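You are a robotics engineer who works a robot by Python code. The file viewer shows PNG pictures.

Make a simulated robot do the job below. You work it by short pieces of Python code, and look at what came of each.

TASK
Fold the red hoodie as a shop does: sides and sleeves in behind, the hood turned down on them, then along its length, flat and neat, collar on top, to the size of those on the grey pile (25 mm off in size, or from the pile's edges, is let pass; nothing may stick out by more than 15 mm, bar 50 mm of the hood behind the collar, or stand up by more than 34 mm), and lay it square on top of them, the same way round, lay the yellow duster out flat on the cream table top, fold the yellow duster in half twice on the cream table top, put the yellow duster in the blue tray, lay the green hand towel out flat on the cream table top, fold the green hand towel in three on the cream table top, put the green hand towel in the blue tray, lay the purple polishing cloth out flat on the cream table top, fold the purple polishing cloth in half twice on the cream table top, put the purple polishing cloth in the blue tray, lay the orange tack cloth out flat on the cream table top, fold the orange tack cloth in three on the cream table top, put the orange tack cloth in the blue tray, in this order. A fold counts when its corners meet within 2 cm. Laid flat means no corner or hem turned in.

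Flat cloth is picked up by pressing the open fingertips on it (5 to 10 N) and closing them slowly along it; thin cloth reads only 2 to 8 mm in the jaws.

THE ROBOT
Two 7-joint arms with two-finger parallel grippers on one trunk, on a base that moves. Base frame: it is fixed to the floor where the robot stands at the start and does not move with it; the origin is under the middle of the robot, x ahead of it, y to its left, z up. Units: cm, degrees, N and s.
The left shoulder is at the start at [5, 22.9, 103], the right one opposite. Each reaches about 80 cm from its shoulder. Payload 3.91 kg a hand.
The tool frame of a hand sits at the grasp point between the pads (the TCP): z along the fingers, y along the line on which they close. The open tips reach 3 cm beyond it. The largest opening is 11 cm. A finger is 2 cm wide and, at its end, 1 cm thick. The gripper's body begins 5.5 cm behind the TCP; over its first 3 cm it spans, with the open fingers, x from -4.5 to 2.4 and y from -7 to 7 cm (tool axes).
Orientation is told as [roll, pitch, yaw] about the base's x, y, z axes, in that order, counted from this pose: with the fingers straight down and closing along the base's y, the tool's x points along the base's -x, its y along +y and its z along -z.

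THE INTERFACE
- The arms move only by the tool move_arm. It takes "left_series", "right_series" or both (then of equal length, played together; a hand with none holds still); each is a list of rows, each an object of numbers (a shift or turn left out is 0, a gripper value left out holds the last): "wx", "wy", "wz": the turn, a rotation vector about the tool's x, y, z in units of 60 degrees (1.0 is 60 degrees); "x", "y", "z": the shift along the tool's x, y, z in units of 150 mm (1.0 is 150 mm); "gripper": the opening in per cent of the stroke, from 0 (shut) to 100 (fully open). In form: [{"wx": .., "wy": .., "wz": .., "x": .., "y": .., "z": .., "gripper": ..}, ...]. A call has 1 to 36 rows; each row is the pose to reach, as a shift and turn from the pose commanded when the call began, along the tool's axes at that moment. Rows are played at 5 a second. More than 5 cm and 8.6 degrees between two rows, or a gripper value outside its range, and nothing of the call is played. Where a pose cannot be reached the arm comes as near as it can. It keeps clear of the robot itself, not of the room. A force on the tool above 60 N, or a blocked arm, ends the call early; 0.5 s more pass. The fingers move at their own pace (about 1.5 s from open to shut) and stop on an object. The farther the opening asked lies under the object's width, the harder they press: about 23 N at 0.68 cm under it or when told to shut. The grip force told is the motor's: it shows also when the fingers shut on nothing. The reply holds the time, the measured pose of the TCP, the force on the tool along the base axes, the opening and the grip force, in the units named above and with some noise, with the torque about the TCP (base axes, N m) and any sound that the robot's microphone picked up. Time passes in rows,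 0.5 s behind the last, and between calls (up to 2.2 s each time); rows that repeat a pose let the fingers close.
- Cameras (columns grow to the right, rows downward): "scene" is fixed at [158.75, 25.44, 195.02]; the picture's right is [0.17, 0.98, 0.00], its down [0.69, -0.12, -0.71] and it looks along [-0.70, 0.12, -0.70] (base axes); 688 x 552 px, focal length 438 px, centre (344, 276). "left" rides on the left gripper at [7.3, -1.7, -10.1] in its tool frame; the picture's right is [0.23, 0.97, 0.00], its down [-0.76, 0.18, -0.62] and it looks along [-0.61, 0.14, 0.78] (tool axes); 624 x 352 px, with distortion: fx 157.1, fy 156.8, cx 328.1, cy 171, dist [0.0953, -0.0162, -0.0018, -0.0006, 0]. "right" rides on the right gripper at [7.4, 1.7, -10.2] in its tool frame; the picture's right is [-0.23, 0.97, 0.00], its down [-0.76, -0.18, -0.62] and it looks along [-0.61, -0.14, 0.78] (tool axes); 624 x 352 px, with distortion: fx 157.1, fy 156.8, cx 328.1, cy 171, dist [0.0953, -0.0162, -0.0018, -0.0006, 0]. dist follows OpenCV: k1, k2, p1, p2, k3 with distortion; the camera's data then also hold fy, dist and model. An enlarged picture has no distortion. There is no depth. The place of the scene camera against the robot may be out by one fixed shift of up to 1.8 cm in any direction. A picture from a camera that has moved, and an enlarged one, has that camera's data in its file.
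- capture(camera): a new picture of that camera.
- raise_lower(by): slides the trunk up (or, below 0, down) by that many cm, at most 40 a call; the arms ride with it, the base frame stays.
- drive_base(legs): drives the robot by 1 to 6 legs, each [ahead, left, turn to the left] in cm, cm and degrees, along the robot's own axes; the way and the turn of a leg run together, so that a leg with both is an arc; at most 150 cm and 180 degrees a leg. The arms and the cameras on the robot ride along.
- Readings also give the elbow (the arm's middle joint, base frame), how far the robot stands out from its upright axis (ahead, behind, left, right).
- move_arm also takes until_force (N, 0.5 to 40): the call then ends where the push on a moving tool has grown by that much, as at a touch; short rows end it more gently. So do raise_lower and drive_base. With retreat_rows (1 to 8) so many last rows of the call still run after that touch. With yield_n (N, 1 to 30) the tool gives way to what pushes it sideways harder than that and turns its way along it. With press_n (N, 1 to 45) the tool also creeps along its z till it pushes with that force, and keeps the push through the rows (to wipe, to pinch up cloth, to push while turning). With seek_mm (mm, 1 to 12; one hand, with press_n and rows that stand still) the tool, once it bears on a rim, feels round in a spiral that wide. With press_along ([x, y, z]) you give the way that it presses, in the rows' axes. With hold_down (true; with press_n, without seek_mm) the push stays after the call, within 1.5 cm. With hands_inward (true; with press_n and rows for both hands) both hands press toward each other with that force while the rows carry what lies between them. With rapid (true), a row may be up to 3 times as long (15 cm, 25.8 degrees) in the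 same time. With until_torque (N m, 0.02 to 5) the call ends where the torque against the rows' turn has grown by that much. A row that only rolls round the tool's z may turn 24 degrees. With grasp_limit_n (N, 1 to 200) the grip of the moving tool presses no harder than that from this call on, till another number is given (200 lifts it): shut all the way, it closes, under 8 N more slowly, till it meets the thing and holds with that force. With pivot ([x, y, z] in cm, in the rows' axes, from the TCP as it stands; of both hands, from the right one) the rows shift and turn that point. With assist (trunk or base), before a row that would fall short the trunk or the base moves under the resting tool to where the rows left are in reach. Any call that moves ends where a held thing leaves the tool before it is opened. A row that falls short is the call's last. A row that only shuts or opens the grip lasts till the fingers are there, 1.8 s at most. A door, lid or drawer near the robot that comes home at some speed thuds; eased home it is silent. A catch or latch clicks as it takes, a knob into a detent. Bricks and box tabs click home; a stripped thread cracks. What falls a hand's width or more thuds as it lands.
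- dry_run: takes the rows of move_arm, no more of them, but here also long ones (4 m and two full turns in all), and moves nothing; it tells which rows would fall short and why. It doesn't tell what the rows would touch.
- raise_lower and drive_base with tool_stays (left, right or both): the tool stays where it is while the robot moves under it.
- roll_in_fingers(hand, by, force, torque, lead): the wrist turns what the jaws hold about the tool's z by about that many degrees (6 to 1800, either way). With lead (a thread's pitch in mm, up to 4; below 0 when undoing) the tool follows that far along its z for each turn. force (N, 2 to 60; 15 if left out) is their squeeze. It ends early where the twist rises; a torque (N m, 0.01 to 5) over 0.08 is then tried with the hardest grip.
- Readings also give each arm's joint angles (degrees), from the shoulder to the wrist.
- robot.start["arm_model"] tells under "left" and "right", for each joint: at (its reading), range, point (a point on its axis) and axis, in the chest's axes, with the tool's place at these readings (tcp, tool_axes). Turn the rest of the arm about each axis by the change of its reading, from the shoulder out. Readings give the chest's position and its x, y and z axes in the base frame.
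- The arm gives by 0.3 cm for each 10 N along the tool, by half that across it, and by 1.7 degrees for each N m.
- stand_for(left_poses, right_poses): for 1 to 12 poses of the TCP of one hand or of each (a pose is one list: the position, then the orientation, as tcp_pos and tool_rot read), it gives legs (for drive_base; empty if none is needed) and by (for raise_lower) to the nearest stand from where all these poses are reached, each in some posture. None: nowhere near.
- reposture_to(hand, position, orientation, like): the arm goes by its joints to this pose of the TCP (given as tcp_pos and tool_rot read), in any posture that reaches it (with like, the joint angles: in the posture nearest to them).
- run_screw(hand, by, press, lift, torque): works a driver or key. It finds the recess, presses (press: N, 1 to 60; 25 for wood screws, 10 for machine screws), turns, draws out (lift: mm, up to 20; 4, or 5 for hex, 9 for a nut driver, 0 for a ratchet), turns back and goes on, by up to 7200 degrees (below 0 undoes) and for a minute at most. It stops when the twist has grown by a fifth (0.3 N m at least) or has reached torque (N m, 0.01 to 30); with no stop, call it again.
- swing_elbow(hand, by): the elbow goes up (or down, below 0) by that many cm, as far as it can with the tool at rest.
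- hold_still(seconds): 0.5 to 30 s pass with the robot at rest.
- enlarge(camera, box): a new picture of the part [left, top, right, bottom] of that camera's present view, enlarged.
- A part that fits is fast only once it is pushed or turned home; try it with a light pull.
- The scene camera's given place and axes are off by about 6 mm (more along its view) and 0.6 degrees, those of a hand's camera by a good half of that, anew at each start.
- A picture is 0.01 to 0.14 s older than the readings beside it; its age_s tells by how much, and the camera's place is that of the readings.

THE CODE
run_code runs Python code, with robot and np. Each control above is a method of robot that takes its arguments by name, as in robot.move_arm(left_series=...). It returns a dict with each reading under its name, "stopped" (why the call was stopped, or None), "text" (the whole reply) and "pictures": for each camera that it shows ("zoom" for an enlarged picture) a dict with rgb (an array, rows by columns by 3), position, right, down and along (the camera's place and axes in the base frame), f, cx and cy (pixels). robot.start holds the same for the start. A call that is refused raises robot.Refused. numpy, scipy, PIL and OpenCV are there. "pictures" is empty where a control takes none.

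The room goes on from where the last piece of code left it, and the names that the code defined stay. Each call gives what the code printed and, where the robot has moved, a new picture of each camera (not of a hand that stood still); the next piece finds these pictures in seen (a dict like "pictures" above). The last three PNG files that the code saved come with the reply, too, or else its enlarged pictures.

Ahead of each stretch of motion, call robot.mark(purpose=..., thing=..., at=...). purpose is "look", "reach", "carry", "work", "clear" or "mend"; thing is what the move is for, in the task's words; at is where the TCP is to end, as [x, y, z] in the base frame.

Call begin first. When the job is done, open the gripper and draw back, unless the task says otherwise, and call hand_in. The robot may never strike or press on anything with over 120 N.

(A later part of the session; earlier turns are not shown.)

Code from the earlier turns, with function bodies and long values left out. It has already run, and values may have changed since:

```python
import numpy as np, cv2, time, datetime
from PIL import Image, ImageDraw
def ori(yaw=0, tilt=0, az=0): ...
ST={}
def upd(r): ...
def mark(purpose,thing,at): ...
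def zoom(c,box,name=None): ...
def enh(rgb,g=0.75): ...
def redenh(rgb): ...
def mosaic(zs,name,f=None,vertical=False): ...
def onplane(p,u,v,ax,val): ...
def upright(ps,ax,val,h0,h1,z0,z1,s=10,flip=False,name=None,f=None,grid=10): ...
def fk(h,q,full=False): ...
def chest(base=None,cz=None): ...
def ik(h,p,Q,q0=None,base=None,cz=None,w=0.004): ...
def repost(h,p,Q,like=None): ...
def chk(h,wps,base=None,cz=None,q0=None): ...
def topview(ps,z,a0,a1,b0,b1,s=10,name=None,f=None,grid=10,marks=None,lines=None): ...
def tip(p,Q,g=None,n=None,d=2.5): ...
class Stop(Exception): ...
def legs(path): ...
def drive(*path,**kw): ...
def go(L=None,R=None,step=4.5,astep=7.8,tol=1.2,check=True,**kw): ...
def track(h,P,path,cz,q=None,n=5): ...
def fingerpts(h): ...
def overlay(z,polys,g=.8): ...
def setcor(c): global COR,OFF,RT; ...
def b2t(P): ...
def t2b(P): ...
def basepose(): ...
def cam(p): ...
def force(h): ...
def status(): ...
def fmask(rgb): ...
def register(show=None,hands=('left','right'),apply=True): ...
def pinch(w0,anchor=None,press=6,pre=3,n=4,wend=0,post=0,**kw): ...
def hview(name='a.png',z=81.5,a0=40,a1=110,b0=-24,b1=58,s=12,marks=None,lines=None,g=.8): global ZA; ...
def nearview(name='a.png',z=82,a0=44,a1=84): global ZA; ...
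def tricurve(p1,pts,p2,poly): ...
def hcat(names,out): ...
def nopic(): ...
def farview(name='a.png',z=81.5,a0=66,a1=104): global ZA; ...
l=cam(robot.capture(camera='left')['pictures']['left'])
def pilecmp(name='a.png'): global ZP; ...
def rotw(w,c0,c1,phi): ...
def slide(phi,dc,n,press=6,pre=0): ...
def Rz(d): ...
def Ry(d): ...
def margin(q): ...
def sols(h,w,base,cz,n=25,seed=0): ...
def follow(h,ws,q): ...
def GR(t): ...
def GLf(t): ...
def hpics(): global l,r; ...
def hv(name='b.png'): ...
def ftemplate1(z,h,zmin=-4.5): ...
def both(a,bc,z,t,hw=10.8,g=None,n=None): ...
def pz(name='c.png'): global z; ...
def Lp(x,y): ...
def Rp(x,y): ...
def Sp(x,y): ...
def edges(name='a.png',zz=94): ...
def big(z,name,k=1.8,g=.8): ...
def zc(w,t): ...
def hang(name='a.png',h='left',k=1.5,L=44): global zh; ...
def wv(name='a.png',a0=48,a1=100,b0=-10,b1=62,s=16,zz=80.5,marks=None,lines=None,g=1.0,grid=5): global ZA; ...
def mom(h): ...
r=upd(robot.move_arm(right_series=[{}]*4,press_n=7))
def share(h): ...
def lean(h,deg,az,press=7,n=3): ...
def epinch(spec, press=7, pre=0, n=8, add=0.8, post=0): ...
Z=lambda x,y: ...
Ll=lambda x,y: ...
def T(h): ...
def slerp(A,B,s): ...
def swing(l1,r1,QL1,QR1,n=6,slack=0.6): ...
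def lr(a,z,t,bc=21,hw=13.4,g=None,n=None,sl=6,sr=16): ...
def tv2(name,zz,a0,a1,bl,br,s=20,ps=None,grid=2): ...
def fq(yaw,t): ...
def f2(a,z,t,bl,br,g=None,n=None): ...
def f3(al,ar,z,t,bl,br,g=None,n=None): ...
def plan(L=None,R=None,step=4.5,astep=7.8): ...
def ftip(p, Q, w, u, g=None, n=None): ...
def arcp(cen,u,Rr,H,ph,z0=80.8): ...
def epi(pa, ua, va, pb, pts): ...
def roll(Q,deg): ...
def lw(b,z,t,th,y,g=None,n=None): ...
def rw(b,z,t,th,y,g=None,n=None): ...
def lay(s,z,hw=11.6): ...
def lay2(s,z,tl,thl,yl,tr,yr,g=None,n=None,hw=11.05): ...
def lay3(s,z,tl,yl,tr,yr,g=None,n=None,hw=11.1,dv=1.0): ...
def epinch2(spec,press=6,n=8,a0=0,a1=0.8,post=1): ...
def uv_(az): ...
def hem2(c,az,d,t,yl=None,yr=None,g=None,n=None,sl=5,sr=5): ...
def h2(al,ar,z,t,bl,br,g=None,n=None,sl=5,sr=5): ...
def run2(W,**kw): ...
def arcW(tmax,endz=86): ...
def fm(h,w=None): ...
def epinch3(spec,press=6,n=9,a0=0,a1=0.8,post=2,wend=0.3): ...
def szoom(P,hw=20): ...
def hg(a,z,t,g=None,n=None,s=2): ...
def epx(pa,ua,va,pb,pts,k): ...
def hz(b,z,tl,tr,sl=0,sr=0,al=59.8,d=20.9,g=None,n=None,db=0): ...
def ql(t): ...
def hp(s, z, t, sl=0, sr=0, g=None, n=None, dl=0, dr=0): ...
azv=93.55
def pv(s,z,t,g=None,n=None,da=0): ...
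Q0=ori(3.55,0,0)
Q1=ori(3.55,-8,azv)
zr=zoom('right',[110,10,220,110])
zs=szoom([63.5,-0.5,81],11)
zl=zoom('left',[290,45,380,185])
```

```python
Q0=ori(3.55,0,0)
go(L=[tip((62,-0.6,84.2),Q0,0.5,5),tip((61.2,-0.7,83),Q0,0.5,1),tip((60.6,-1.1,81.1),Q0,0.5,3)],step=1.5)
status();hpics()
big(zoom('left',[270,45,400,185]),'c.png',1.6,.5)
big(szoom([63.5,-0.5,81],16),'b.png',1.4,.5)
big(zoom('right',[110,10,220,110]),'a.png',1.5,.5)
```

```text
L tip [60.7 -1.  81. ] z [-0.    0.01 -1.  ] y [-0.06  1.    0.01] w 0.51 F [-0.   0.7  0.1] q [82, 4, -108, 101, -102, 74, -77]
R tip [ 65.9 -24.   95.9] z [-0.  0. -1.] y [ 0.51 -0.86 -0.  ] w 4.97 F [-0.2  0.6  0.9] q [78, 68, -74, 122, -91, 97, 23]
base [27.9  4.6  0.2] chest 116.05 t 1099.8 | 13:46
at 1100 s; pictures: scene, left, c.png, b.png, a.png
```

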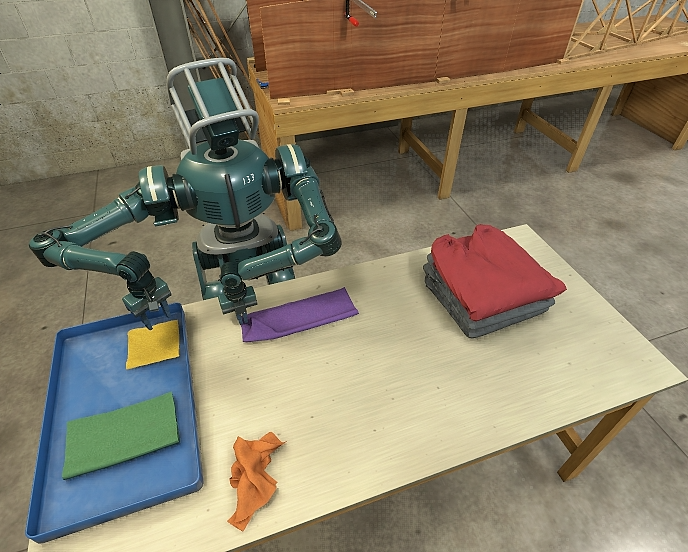

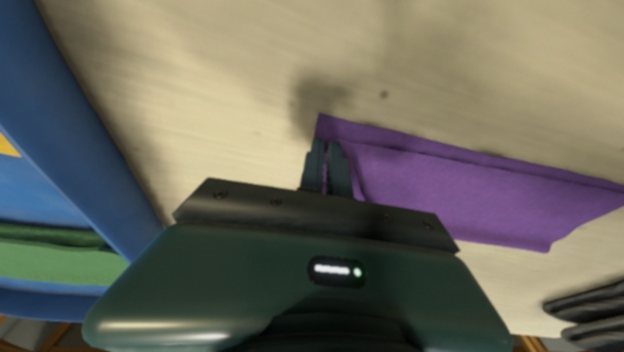

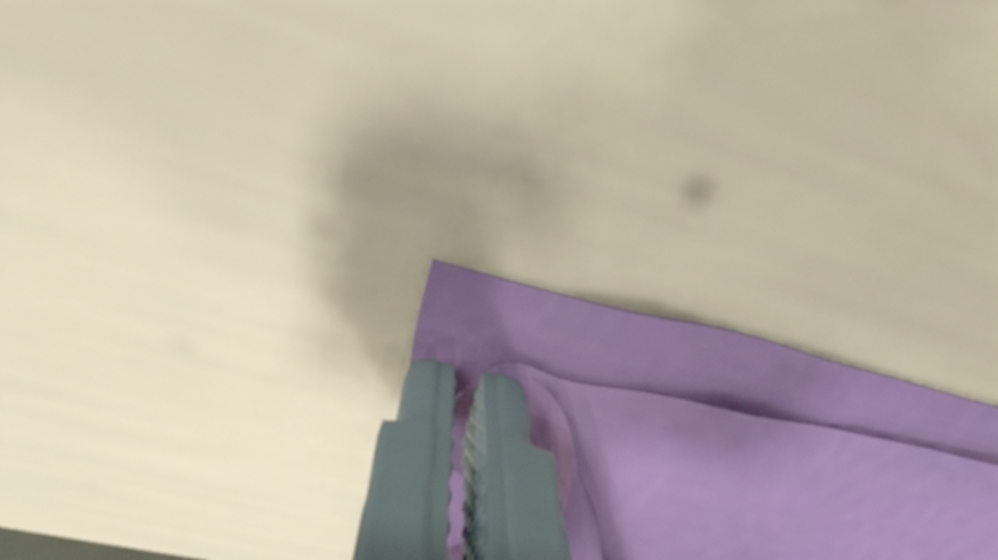

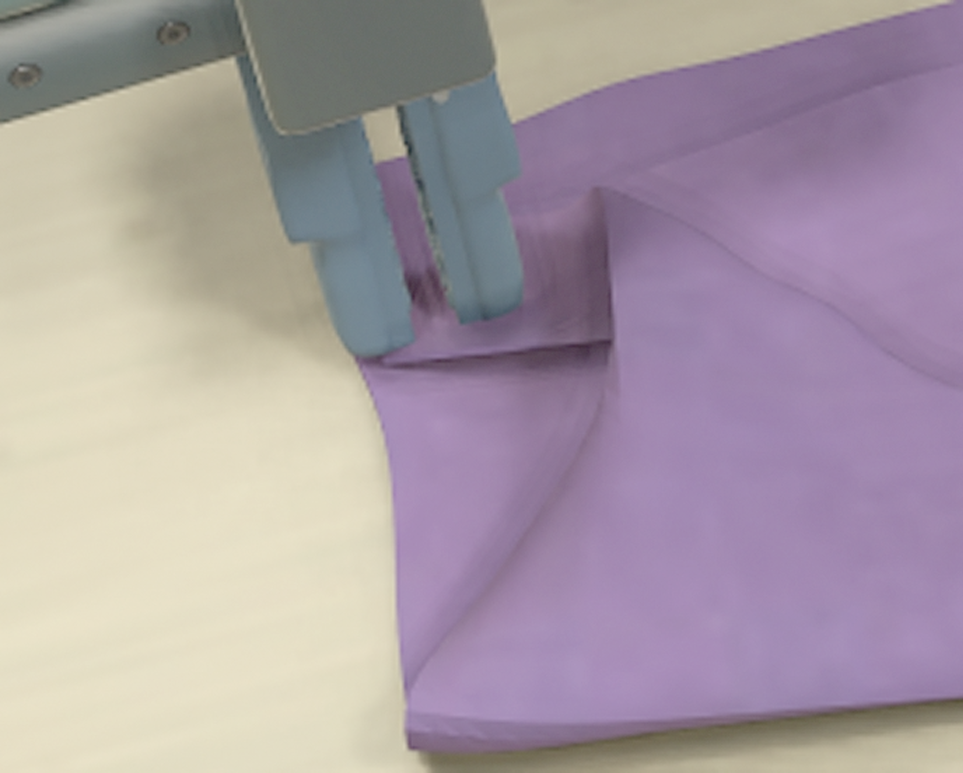

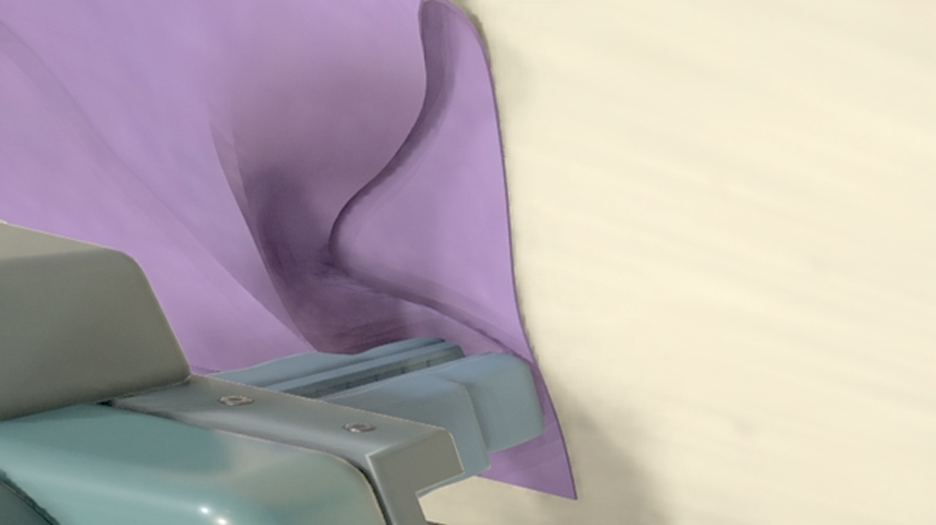

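```python
go(L=[tip((60.7,-1.05,80.85),Q0,None,2),tip((58.6,-2.0,80.85),ori(-22,0,0),None,6)],step=1,press_n=1.5)
status();hpics()
big(zoom('left',[270,45,400,185]),'c.png',1.6,.5)
big(szoom([63.5,-0.5,81],18),'b.png',1.4,.5)
big(zoom('right',[110,10,220,110]),'a.png',1.5,.5)
```

```text
L tip [58.5 -1.9 80.8] z [ 0.  0. -1.] y [0.37 0.93 0.  ] w 0.51 F [-0.1 -1.1  0.3] q [83, 1, -110, 103, -102, 73, -97]
R tip [ 65.9 -24.   95.9] z [-0.  0. -1.] y [ 0.51 -0.86 -0.  ] w 4.97 F [-0.7 -0.3 -0.5] q [78, 68, -74, 122, -91, 97, 23]
base [27.9  4.6  0.2] chest 116.04 t 1101.9 | 13:47
at 1102 s; pictures: scene, left, c.png, b.png, a.png
```

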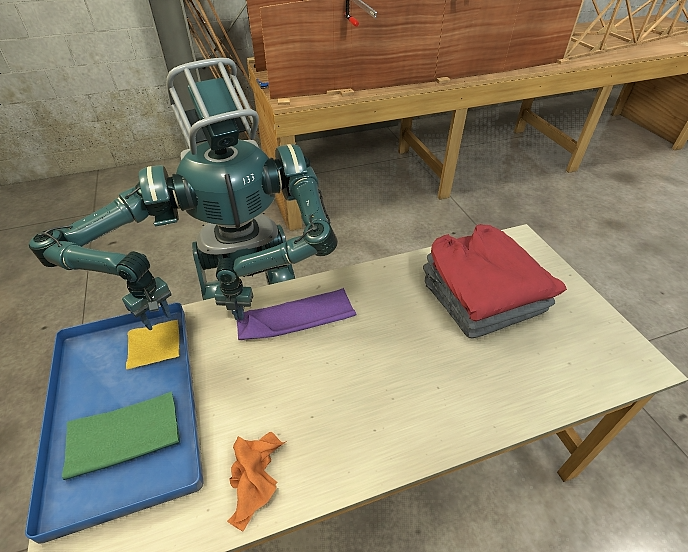

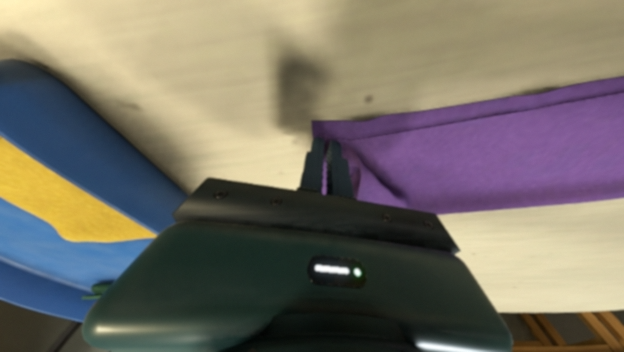

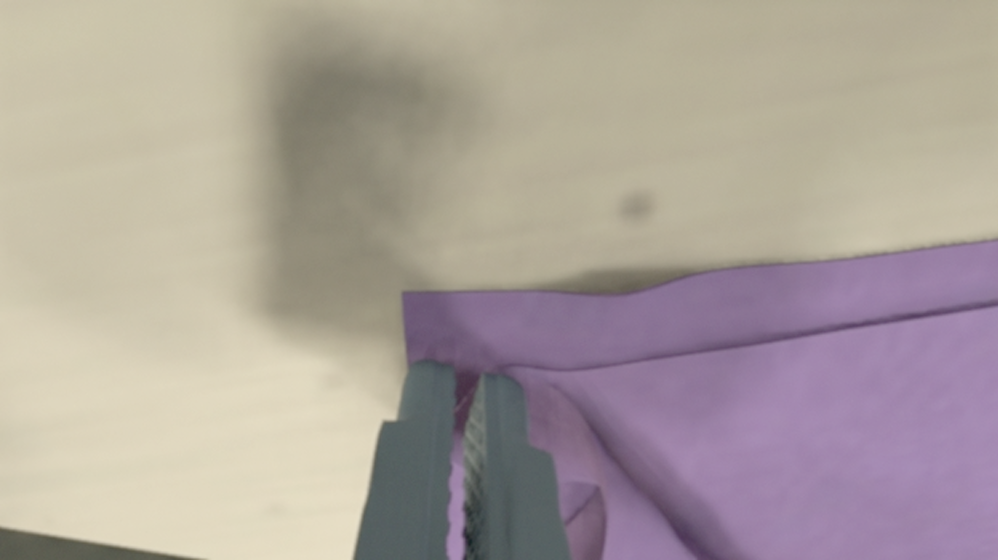

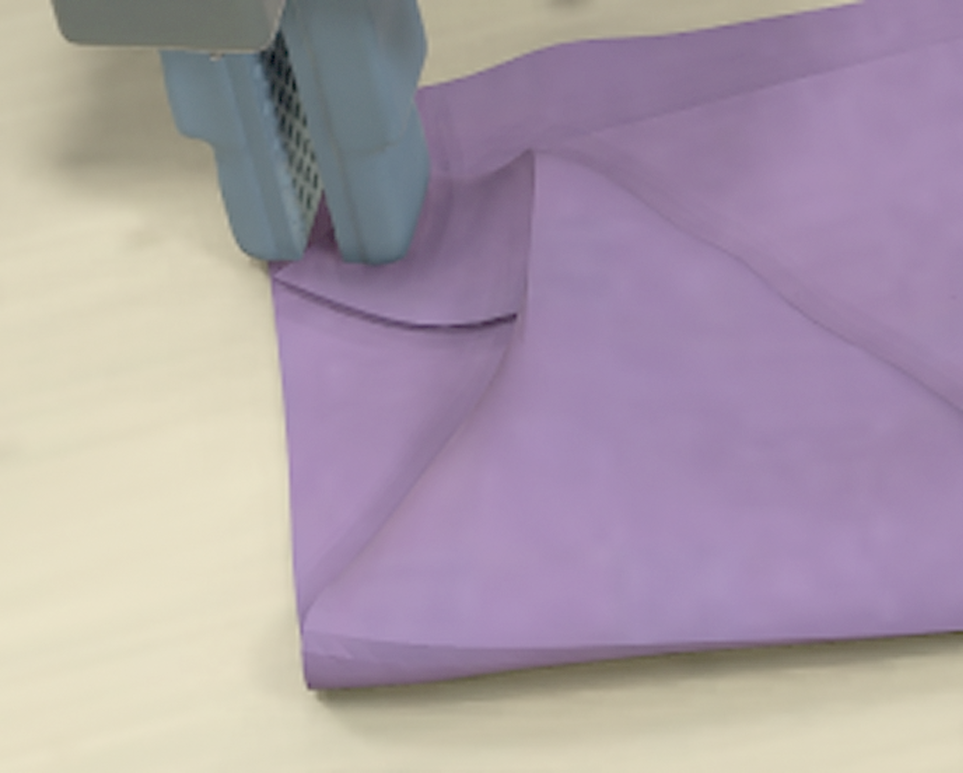

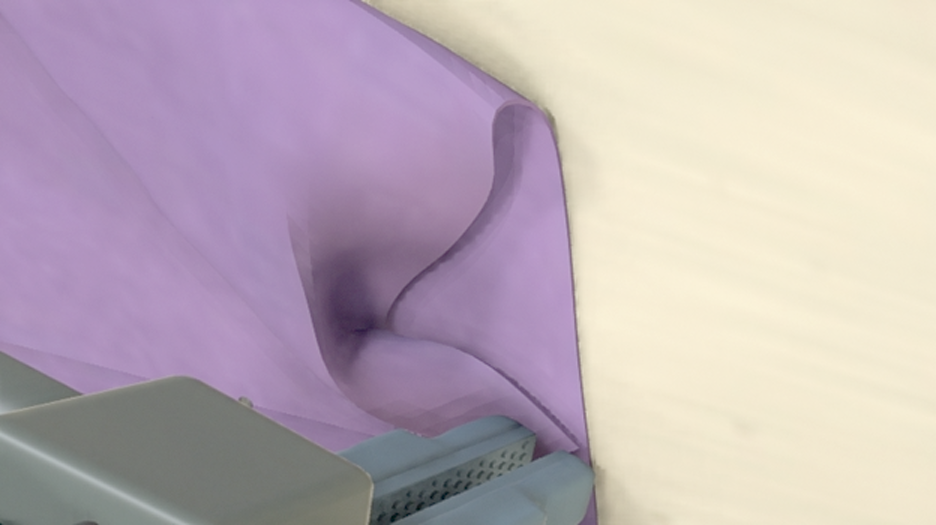

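```python
go(L=[tip((58.7,-1.8,83.2),ori(-15,0,0),None,2),tip((59.8,-0.2,84.3),ori(0,0,0),4.2,4)],step=1.5)
status();hpics();print(np.round(fm('left'),1))
topview([l],80.5,52,73,-9,11,s=40,name='a.png',grid=1,f=lambda x:enh(x,.55))
wv('c.png',52,73,-9,11,s=40,zz=80.5,g=.55,grid=1)
big(zoom('right',[110,10,220,110]),'b.png',1.5,.5)
```

```text
L tip [59.9 -0.2 84.3] z [ 0.01 -0.01 -1.  ] y [ 0.    1.   -0.01] w 4.2 F [-0.5 -0.5  0.3] q [86, 6, -106, 107, -99, 76, -78]
R tip [ 65.9 -24.   95.9] z [-0.  0. -1.] y [ 0.51 -0.86 -0.  ] w 4.97 F [ 0.3  0.5 -0.1] q [78, 68, -74, 122, -91, 97, 23]
base [27.9  4.6  0.2] chest 116.05 t 1103.5 | 13:48
[[59.9 -2.4 83.9]
 [59.9  1.8 83.8]]
at 1104 s; pictures: scene, left, a.png, c.png, b.png
```

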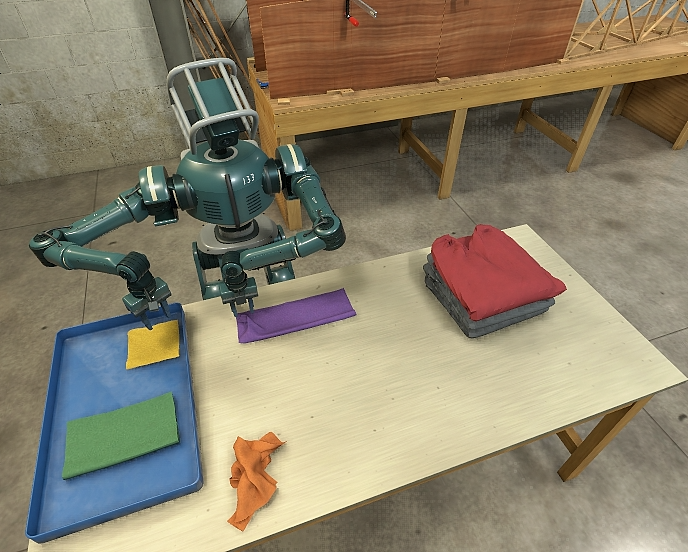

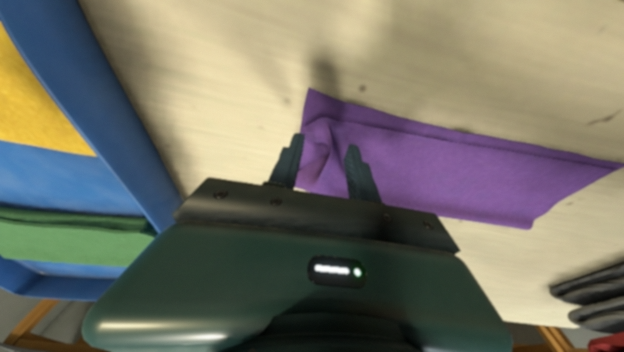

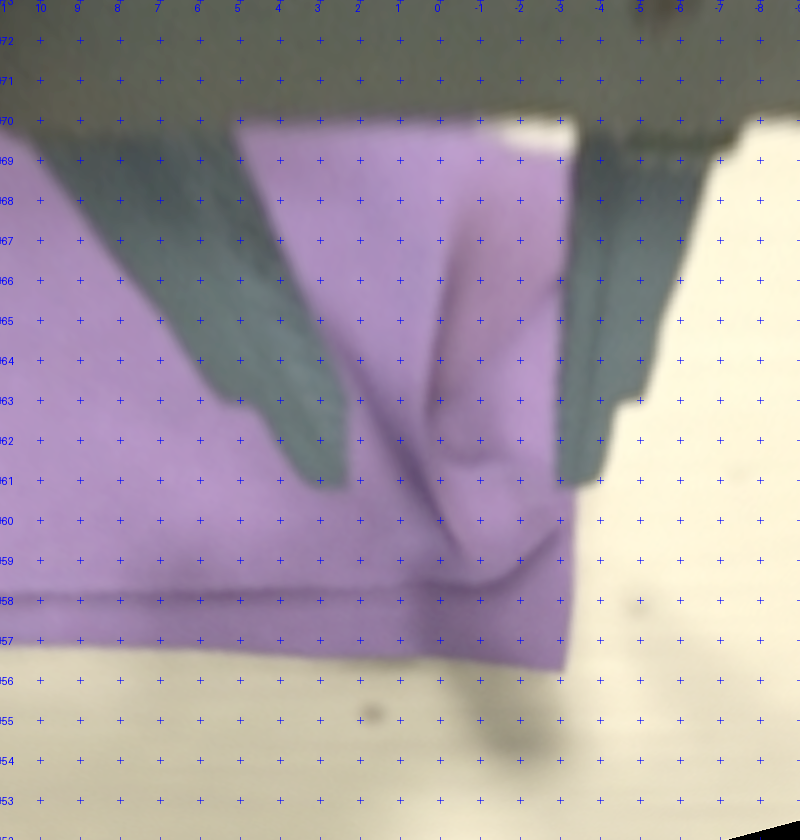

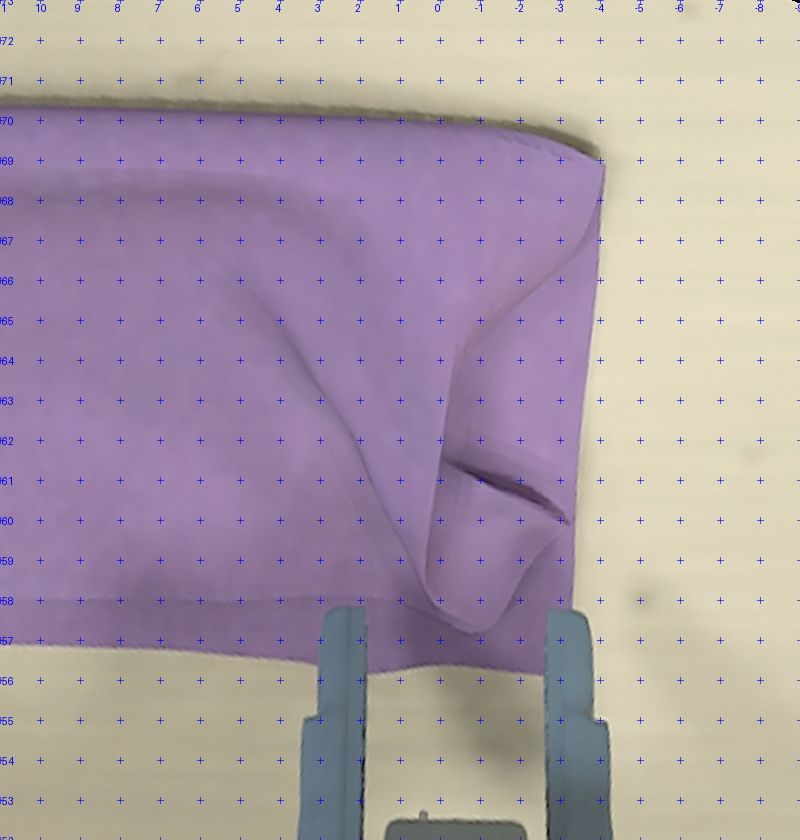

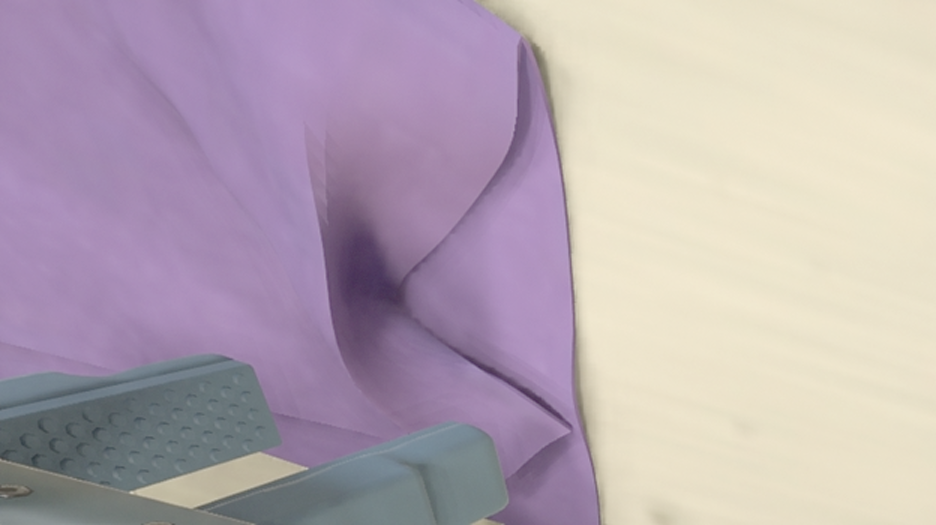

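```python
Q9=ori(88,0,0);w=6.6
go(L=[tip((62,-1.3,85),ori(50,0,0),w),tip((63.7,-2.3,84),Q9,w)],step=2.5)
go(L=[tip((63.7,-2.3,81.1),Q9,w)],step=1.2)
upd(robot.move_arm(left_series=[{}]*4,press_n=10))
print(share('left'),T('left'));hpics()
topview([l],80.4,54,74,-10,8,s=44,name='a.png',grid=1,f=lambda x:enh(x,.55))
big(zoom('right',[110,10,220,110]),'b.png',1.5,.5)
```

```text
(array([-0.47,  0.15,  0.  ]), 12.1) [63.74712019 -2.28954751 80.72001523]
at 1108 s; pictures: scene, left, a.png, b.png
```

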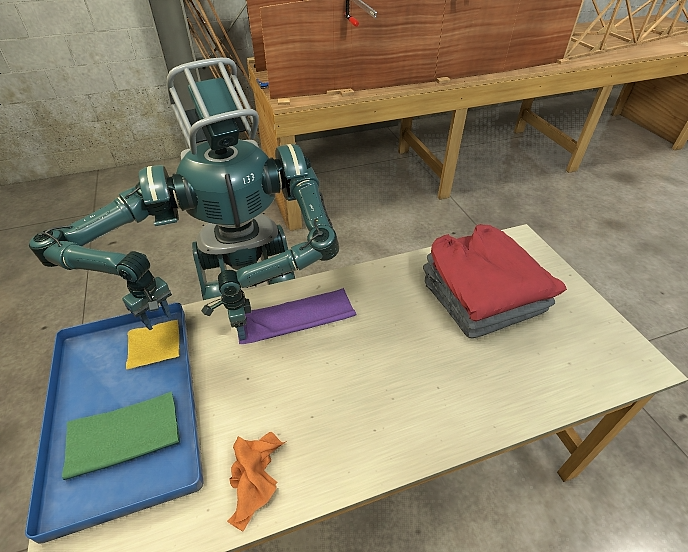

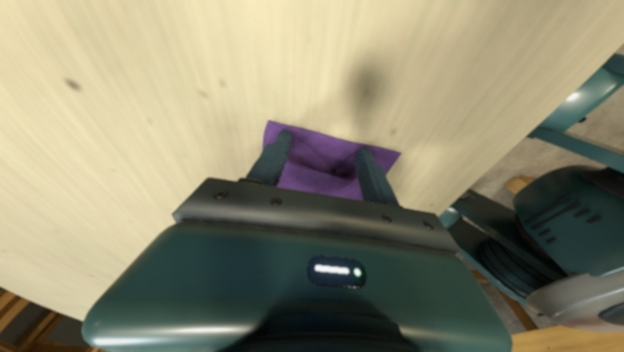

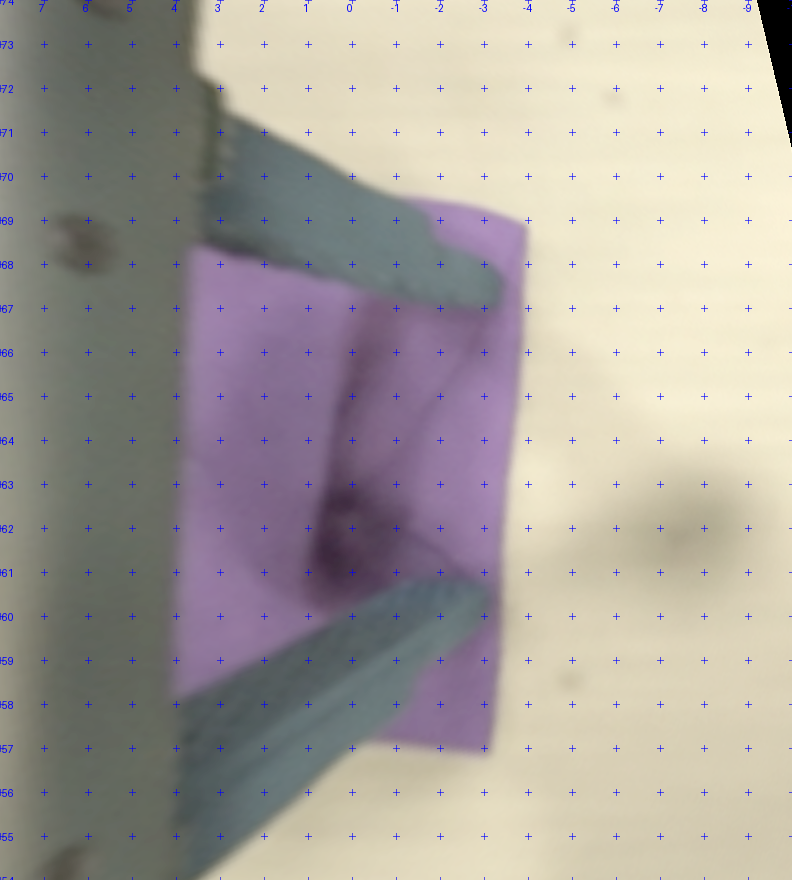

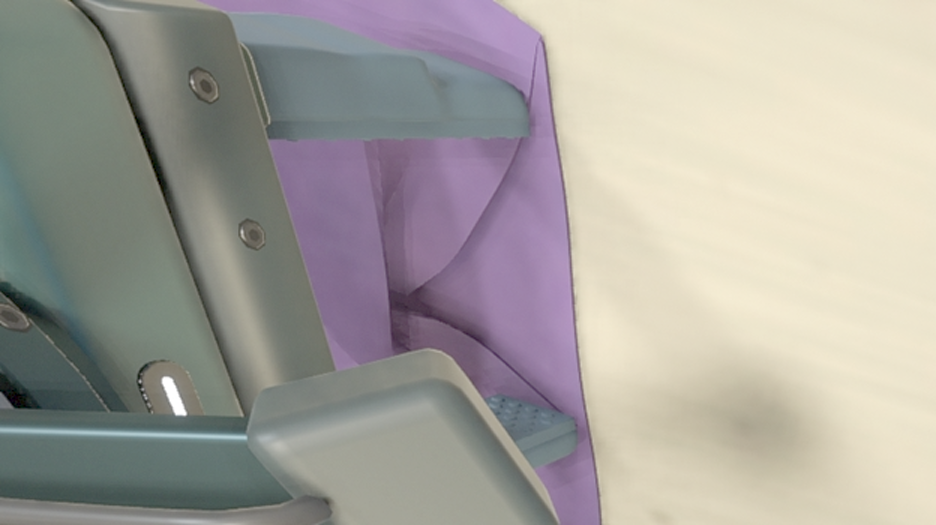

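```python
t0=T('left');Lw=[]
for k in range(1,9):
    ww=6.6+3.2*k/8;Lw.append(tip(t0+np.array([-(ww-6.6)/2,0,0]),Q9,ww,1))
go(L=Lw,press_n=10)
status();hpics()
topview([l],80.4,54,74,-10,8,s=44,name='a.png',grid=1,f=lambda x:enh(x,.55))
big(zoom('right',[110,10,220,110]),'b.png',1.5,.5)
```

```text
L tip [62.2 -2.2 80.8] z [-0.   -0.01 -1.  ] y [-1.    0.04  0.  ] w 9.72 F [ 3.  -0.7  9.1] q [78, 3, -104, 96, -104, 77, 4]
R tip [ 65.9 -24.   95.9] z [-0.  0. -1.] y [ 0.51 -0.86 -0.  ] w 4.97 F [0.7 1.  0.1] q [78, 68, -74, 122, -91, 97, 23]
base [27.9  4.6  0.2] chest 116.2 t 1110.5 | 13:49
at 1111 s; pictures: scene, left, a.png, b.png
```

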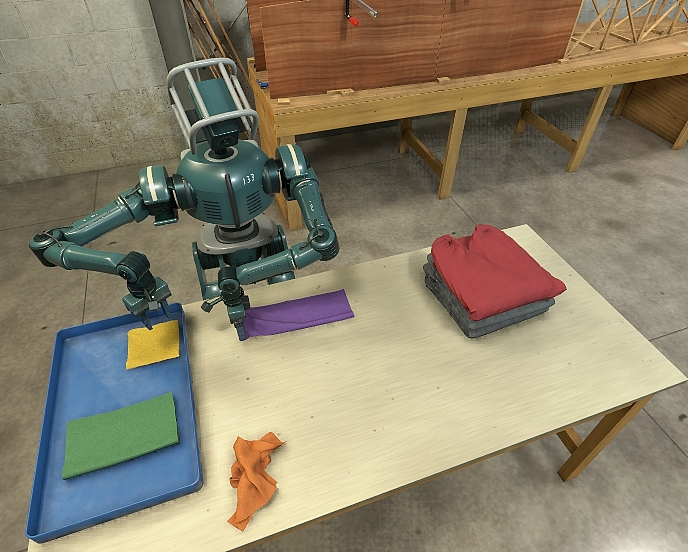

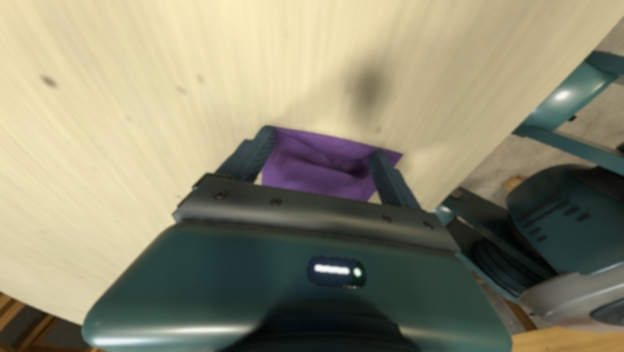

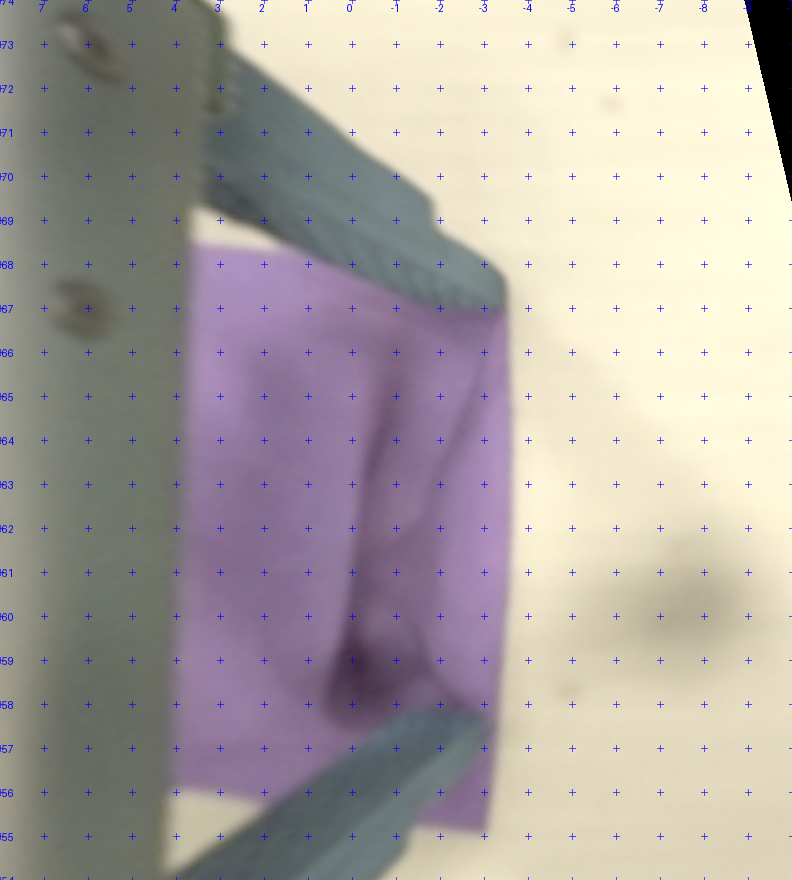

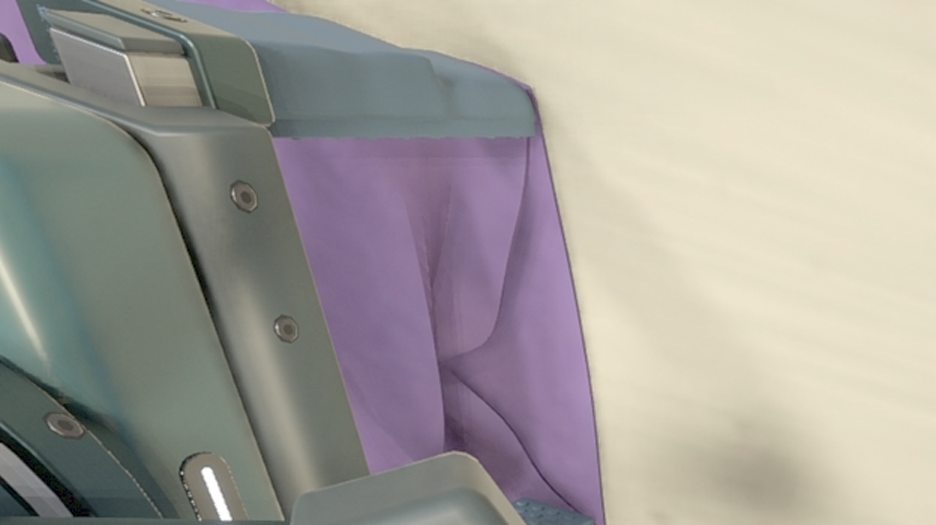

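```python
go(L=[tip((62.2,-2.2,83),Q9,None,2),tip((62.5,-1,87),ori(88,0,0),5,2)],step=2)
status();hpics()
topview([l],80.4,52,72,-10,8,s=44,name='a.png',grid=1,f=lambda x:enh(x,.55))
big(zoom('right',[130,25,200,95]),'b.png',1.7,.5)
big(zoom('left',[280,95,380,175]),'c.png',1.7,.5)
```

```text
L tip [62.3 -0.9 86.6] z [ 0.  0. -1.] y [-1.    0.03  0.  ] w 4.97 F [-0.2 -0.2  0.9] q [84, 7, -98, 102, -98, 82, 5]
R tip [ 65.9 -24.   95.9] z [-0.  0. -1.] y [ 0.51 -0.86 -0.  ] w 4.97 F [ 0.2 -0.5  0.4] q [78, 68, -74, 122, -91, 97, 23]
base [27.9  4.6  0.2] chest 116.28 t 1111.9 | 13:49
at 1112 s; pictures: scene, left, a.png, b.png, c.png
```

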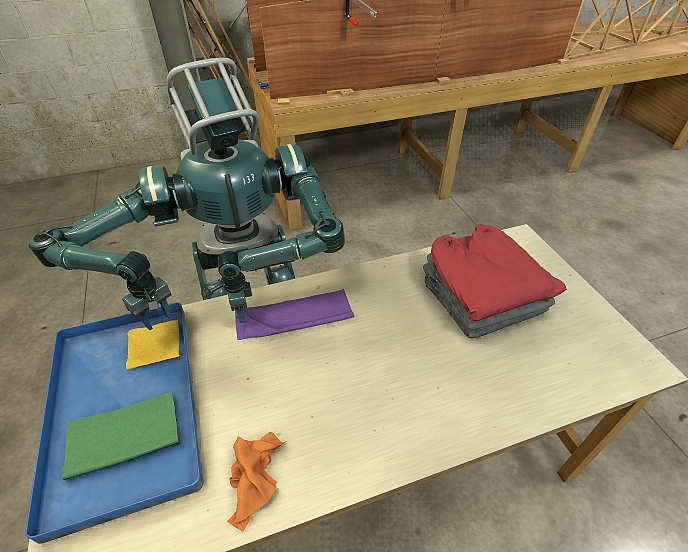

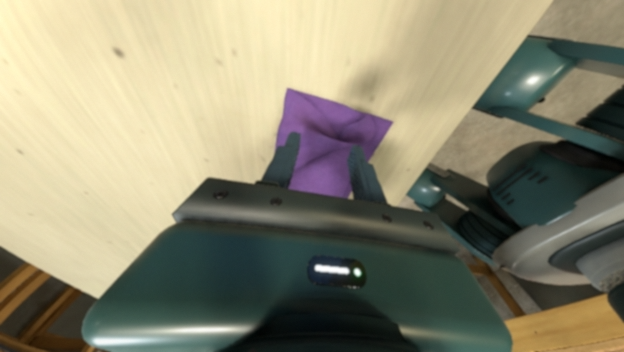

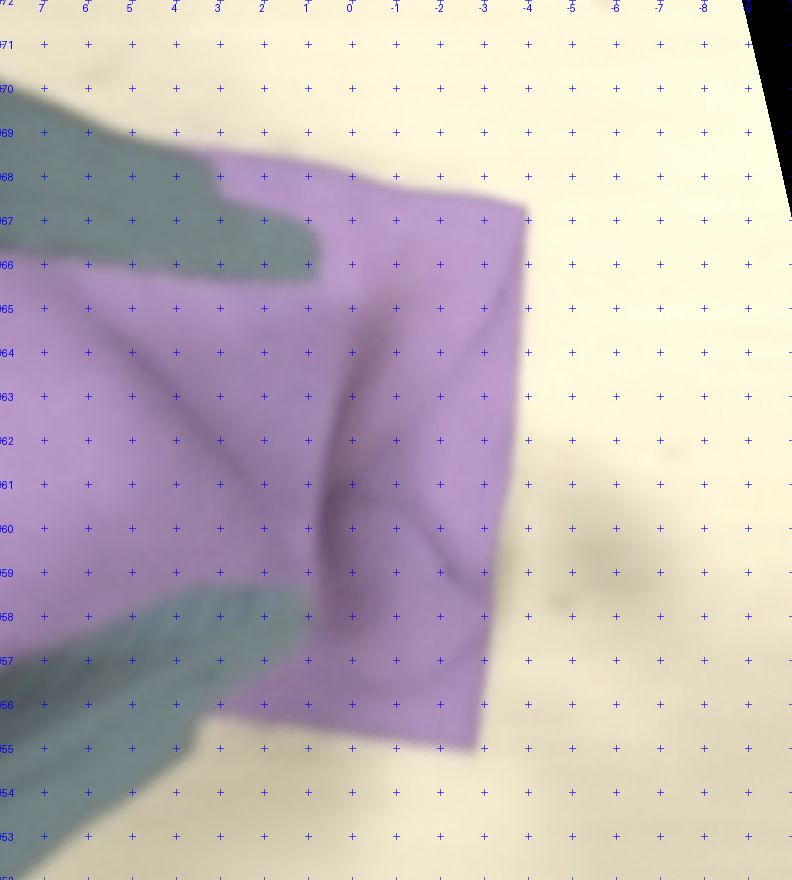

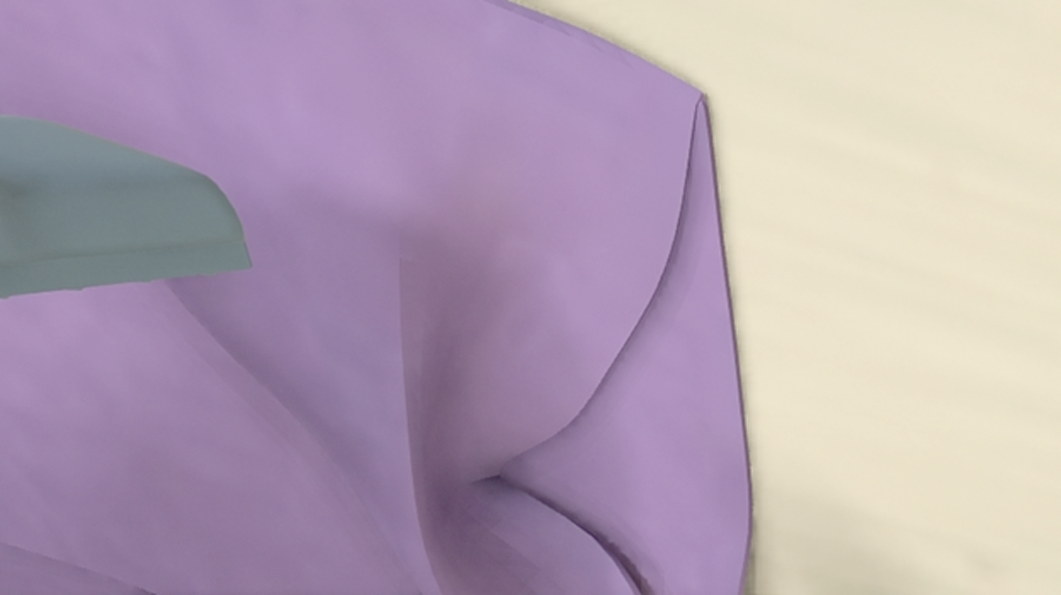

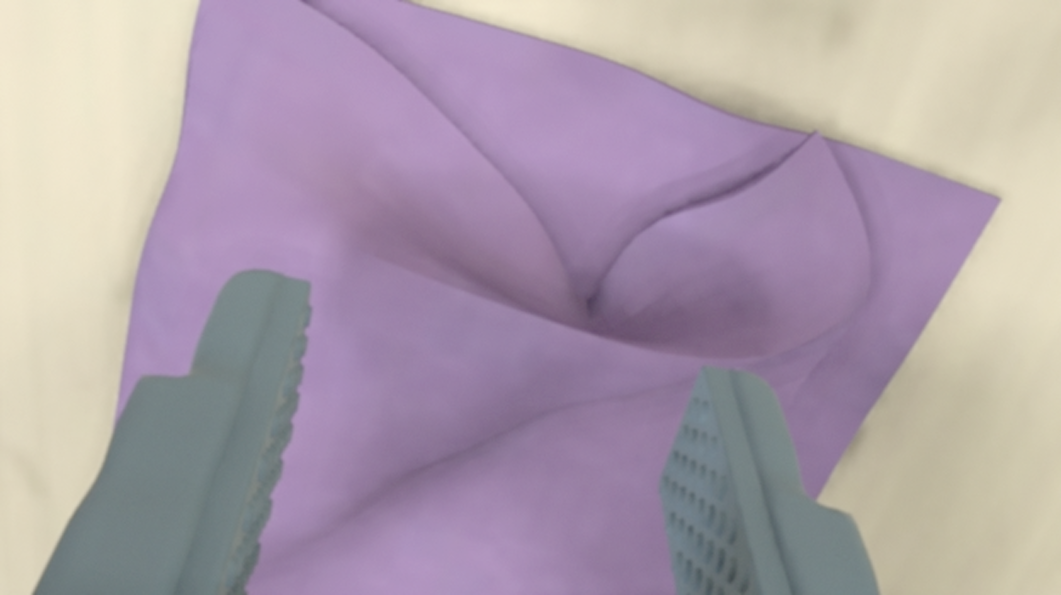

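```python
import inspect
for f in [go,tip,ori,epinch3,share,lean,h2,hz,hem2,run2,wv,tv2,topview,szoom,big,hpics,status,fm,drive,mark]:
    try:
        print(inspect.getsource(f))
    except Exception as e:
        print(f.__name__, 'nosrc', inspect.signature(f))
status()
```

```text
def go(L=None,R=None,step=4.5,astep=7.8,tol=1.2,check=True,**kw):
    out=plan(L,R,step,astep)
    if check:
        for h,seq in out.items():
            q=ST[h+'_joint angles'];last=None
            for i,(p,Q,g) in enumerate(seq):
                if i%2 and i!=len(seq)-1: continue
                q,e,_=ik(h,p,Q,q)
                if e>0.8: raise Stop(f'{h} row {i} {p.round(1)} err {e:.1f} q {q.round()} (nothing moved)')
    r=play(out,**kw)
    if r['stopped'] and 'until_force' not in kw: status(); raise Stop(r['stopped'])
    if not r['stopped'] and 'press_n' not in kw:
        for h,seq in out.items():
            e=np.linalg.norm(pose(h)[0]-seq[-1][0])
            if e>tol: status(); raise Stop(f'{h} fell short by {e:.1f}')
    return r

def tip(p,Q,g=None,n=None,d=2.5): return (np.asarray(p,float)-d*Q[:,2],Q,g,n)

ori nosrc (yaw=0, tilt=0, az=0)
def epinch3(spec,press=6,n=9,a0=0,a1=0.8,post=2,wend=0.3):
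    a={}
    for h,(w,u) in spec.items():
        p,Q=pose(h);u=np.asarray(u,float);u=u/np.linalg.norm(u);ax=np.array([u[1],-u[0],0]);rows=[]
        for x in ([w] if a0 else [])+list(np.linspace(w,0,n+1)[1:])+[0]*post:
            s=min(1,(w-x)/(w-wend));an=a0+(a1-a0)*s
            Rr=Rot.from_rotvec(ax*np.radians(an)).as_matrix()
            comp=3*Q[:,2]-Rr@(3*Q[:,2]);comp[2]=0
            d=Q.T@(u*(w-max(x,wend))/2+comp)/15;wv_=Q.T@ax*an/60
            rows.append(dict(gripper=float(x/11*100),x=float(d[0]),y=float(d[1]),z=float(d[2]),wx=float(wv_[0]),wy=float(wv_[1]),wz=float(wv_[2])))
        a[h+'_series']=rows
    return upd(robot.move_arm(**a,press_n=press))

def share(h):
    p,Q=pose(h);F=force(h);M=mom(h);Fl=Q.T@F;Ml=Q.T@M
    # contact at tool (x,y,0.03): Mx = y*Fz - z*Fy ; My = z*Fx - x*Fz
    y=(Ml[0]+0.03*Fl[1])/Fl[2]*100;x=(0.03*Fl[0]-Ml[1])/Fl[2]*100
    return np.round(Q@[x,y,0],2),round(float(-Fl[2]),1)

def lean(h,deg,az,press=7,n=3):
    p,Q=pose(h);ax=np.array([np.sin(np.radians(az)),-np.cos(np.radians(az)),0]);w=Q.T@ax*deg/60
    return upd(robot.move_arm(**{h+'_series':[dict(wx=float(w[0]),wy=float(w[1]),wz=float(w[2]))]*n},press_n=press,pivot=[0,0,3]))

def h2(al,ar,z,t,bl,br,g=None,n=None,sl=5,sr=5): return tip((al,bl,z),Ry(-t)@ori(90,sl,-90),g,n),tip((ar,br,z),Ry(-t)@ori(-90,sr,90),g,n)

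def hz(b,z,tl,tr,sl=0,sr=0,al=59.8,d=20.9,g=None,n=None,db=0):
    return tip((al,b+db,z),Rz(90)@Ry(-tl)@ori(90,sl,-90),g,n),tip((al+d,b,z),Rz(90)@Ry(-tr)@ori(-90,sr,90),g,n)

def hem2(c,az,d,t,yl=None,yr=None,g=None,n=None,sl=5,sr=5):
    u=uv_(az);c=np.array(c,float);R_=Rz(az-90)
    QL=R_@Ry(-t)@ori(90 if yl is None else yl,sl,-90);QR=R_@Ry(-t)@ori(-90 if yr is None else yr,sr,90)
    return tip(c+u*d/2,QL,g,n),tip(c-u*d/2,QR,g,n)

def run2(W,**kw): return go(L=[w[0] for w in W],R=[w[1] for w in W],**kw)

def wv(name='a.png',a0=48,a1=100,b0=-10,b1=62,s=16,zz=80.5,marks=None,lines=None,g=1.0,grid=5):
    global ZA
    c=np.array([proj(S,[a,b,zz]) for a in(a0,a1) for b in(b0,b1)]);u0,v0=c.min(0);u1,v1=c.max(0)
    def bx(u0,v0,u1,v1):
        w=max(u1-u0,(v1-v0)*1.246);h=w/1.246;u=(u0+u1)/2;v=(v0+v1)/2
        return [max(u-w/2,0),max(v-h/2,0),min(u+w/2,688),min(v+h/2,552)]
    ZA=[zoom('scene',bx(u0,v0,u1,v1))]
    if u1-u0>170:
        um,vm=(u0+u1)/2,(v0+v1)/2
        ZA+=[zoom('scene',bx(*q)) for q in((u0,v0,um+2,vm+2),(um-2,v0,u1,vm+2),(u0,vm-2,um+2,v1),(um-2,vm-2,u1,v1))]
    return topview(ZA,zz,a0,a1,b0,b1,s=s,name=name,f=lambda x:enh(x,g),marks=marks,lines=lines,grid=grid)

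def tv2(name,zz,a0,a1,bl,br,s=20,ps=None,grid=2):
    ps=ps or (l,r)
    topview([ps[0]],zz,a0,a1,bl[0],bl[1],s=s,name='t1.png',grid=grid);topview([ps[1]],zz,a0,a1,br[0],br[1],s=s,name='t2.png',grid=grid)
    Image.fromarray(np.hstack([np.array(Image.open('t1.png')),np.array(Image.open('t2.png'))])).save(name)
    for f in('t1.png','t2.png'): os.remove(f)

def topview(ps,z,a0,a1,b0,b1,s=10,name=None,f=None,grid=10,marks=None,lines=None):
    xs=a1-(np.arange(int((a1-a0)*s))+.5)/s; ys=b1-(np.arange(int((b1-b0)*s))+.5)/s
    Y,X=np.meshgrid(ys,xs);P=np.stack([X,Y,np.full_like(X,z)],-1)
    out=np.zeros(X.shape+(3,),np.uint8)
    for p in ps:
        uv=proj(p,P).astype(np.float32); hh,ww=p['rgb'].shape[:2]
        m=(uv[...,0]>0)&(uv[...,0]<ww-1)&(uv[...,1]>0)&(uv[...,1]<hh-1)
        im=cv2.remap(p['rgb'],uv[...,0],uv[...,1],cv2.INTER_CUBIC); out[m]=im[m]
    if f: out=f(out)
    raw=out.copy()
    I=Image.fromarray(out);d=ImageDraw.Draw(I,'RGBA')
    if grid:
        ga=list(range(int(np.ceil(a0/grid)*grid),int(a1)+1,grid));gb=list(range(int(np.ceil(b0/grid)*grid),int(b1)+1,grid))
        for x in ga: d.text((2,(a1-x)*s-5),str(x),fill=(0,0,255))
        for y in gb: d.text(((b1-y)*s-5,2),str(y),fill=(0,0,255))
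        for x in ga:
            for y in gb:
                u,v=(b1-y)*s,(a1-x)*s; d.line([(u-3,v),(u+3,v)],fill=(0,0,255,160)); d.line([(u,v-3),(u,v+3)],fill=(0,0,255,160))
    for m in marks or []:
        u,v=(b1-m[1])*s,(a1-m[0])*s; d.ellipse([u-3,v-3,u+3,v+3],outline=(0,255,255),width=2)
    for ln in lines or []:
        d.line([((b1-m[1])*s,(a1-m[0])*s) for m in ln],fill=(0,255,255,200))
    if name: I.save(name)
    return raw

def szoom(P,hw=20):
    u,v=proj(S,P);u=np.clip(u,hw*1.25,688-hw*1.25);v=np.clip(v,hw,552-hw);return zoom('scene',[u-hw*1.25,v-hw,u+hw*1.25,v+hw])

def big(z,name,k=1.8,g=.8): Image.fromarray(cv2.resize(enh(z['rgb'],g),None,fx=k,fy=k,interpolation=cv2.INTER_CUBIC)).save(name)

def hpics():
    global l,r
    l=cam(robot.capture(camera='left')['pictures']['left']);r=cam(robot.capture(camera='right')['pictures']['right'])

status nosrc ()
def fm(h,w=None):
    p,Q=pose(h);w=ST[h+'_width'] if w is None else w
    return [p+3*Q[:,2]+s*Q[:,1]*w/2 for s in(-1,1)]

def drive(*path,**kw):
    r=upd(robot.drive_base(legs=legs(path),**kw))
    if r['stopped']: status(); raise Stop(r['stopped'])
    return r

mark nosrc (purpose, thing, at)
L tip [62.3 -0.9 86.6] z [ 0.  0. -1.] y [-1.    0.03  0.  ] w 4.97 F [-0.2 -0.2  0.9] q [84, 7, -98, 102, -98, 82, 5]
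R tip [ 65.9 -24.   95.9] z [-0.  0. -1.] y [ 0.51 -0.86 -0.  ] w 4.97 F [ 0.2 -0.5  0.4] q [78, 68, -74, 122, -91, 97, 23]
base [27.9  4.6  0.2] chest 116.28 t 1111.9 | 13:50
at 1112 s; pictures: none, as the robot has not moved
```

```python
hpics()
_=wv('a.png',46,80,-14,44,s=22,zz=80.5,g=0.7,grid=5)
z=szoom([60,0,80.5],hw=22);big(z,'b.png',k=1.8,g=0.7)
Image.fromarray(np.vstack([cv2.resize(enh(l['rgb'],0.7),None,fx=2,fy=2,interpolation=cv2.INTER_CUBIC),cv2.resize(enh(r['rgb'],0.7),None,fx=2,fy=2,interpolation=cv2.INTER_CUBIC)])).save('c.png')
```

```text
at 1112 s; pictures: a.png, b.png, c.png
```

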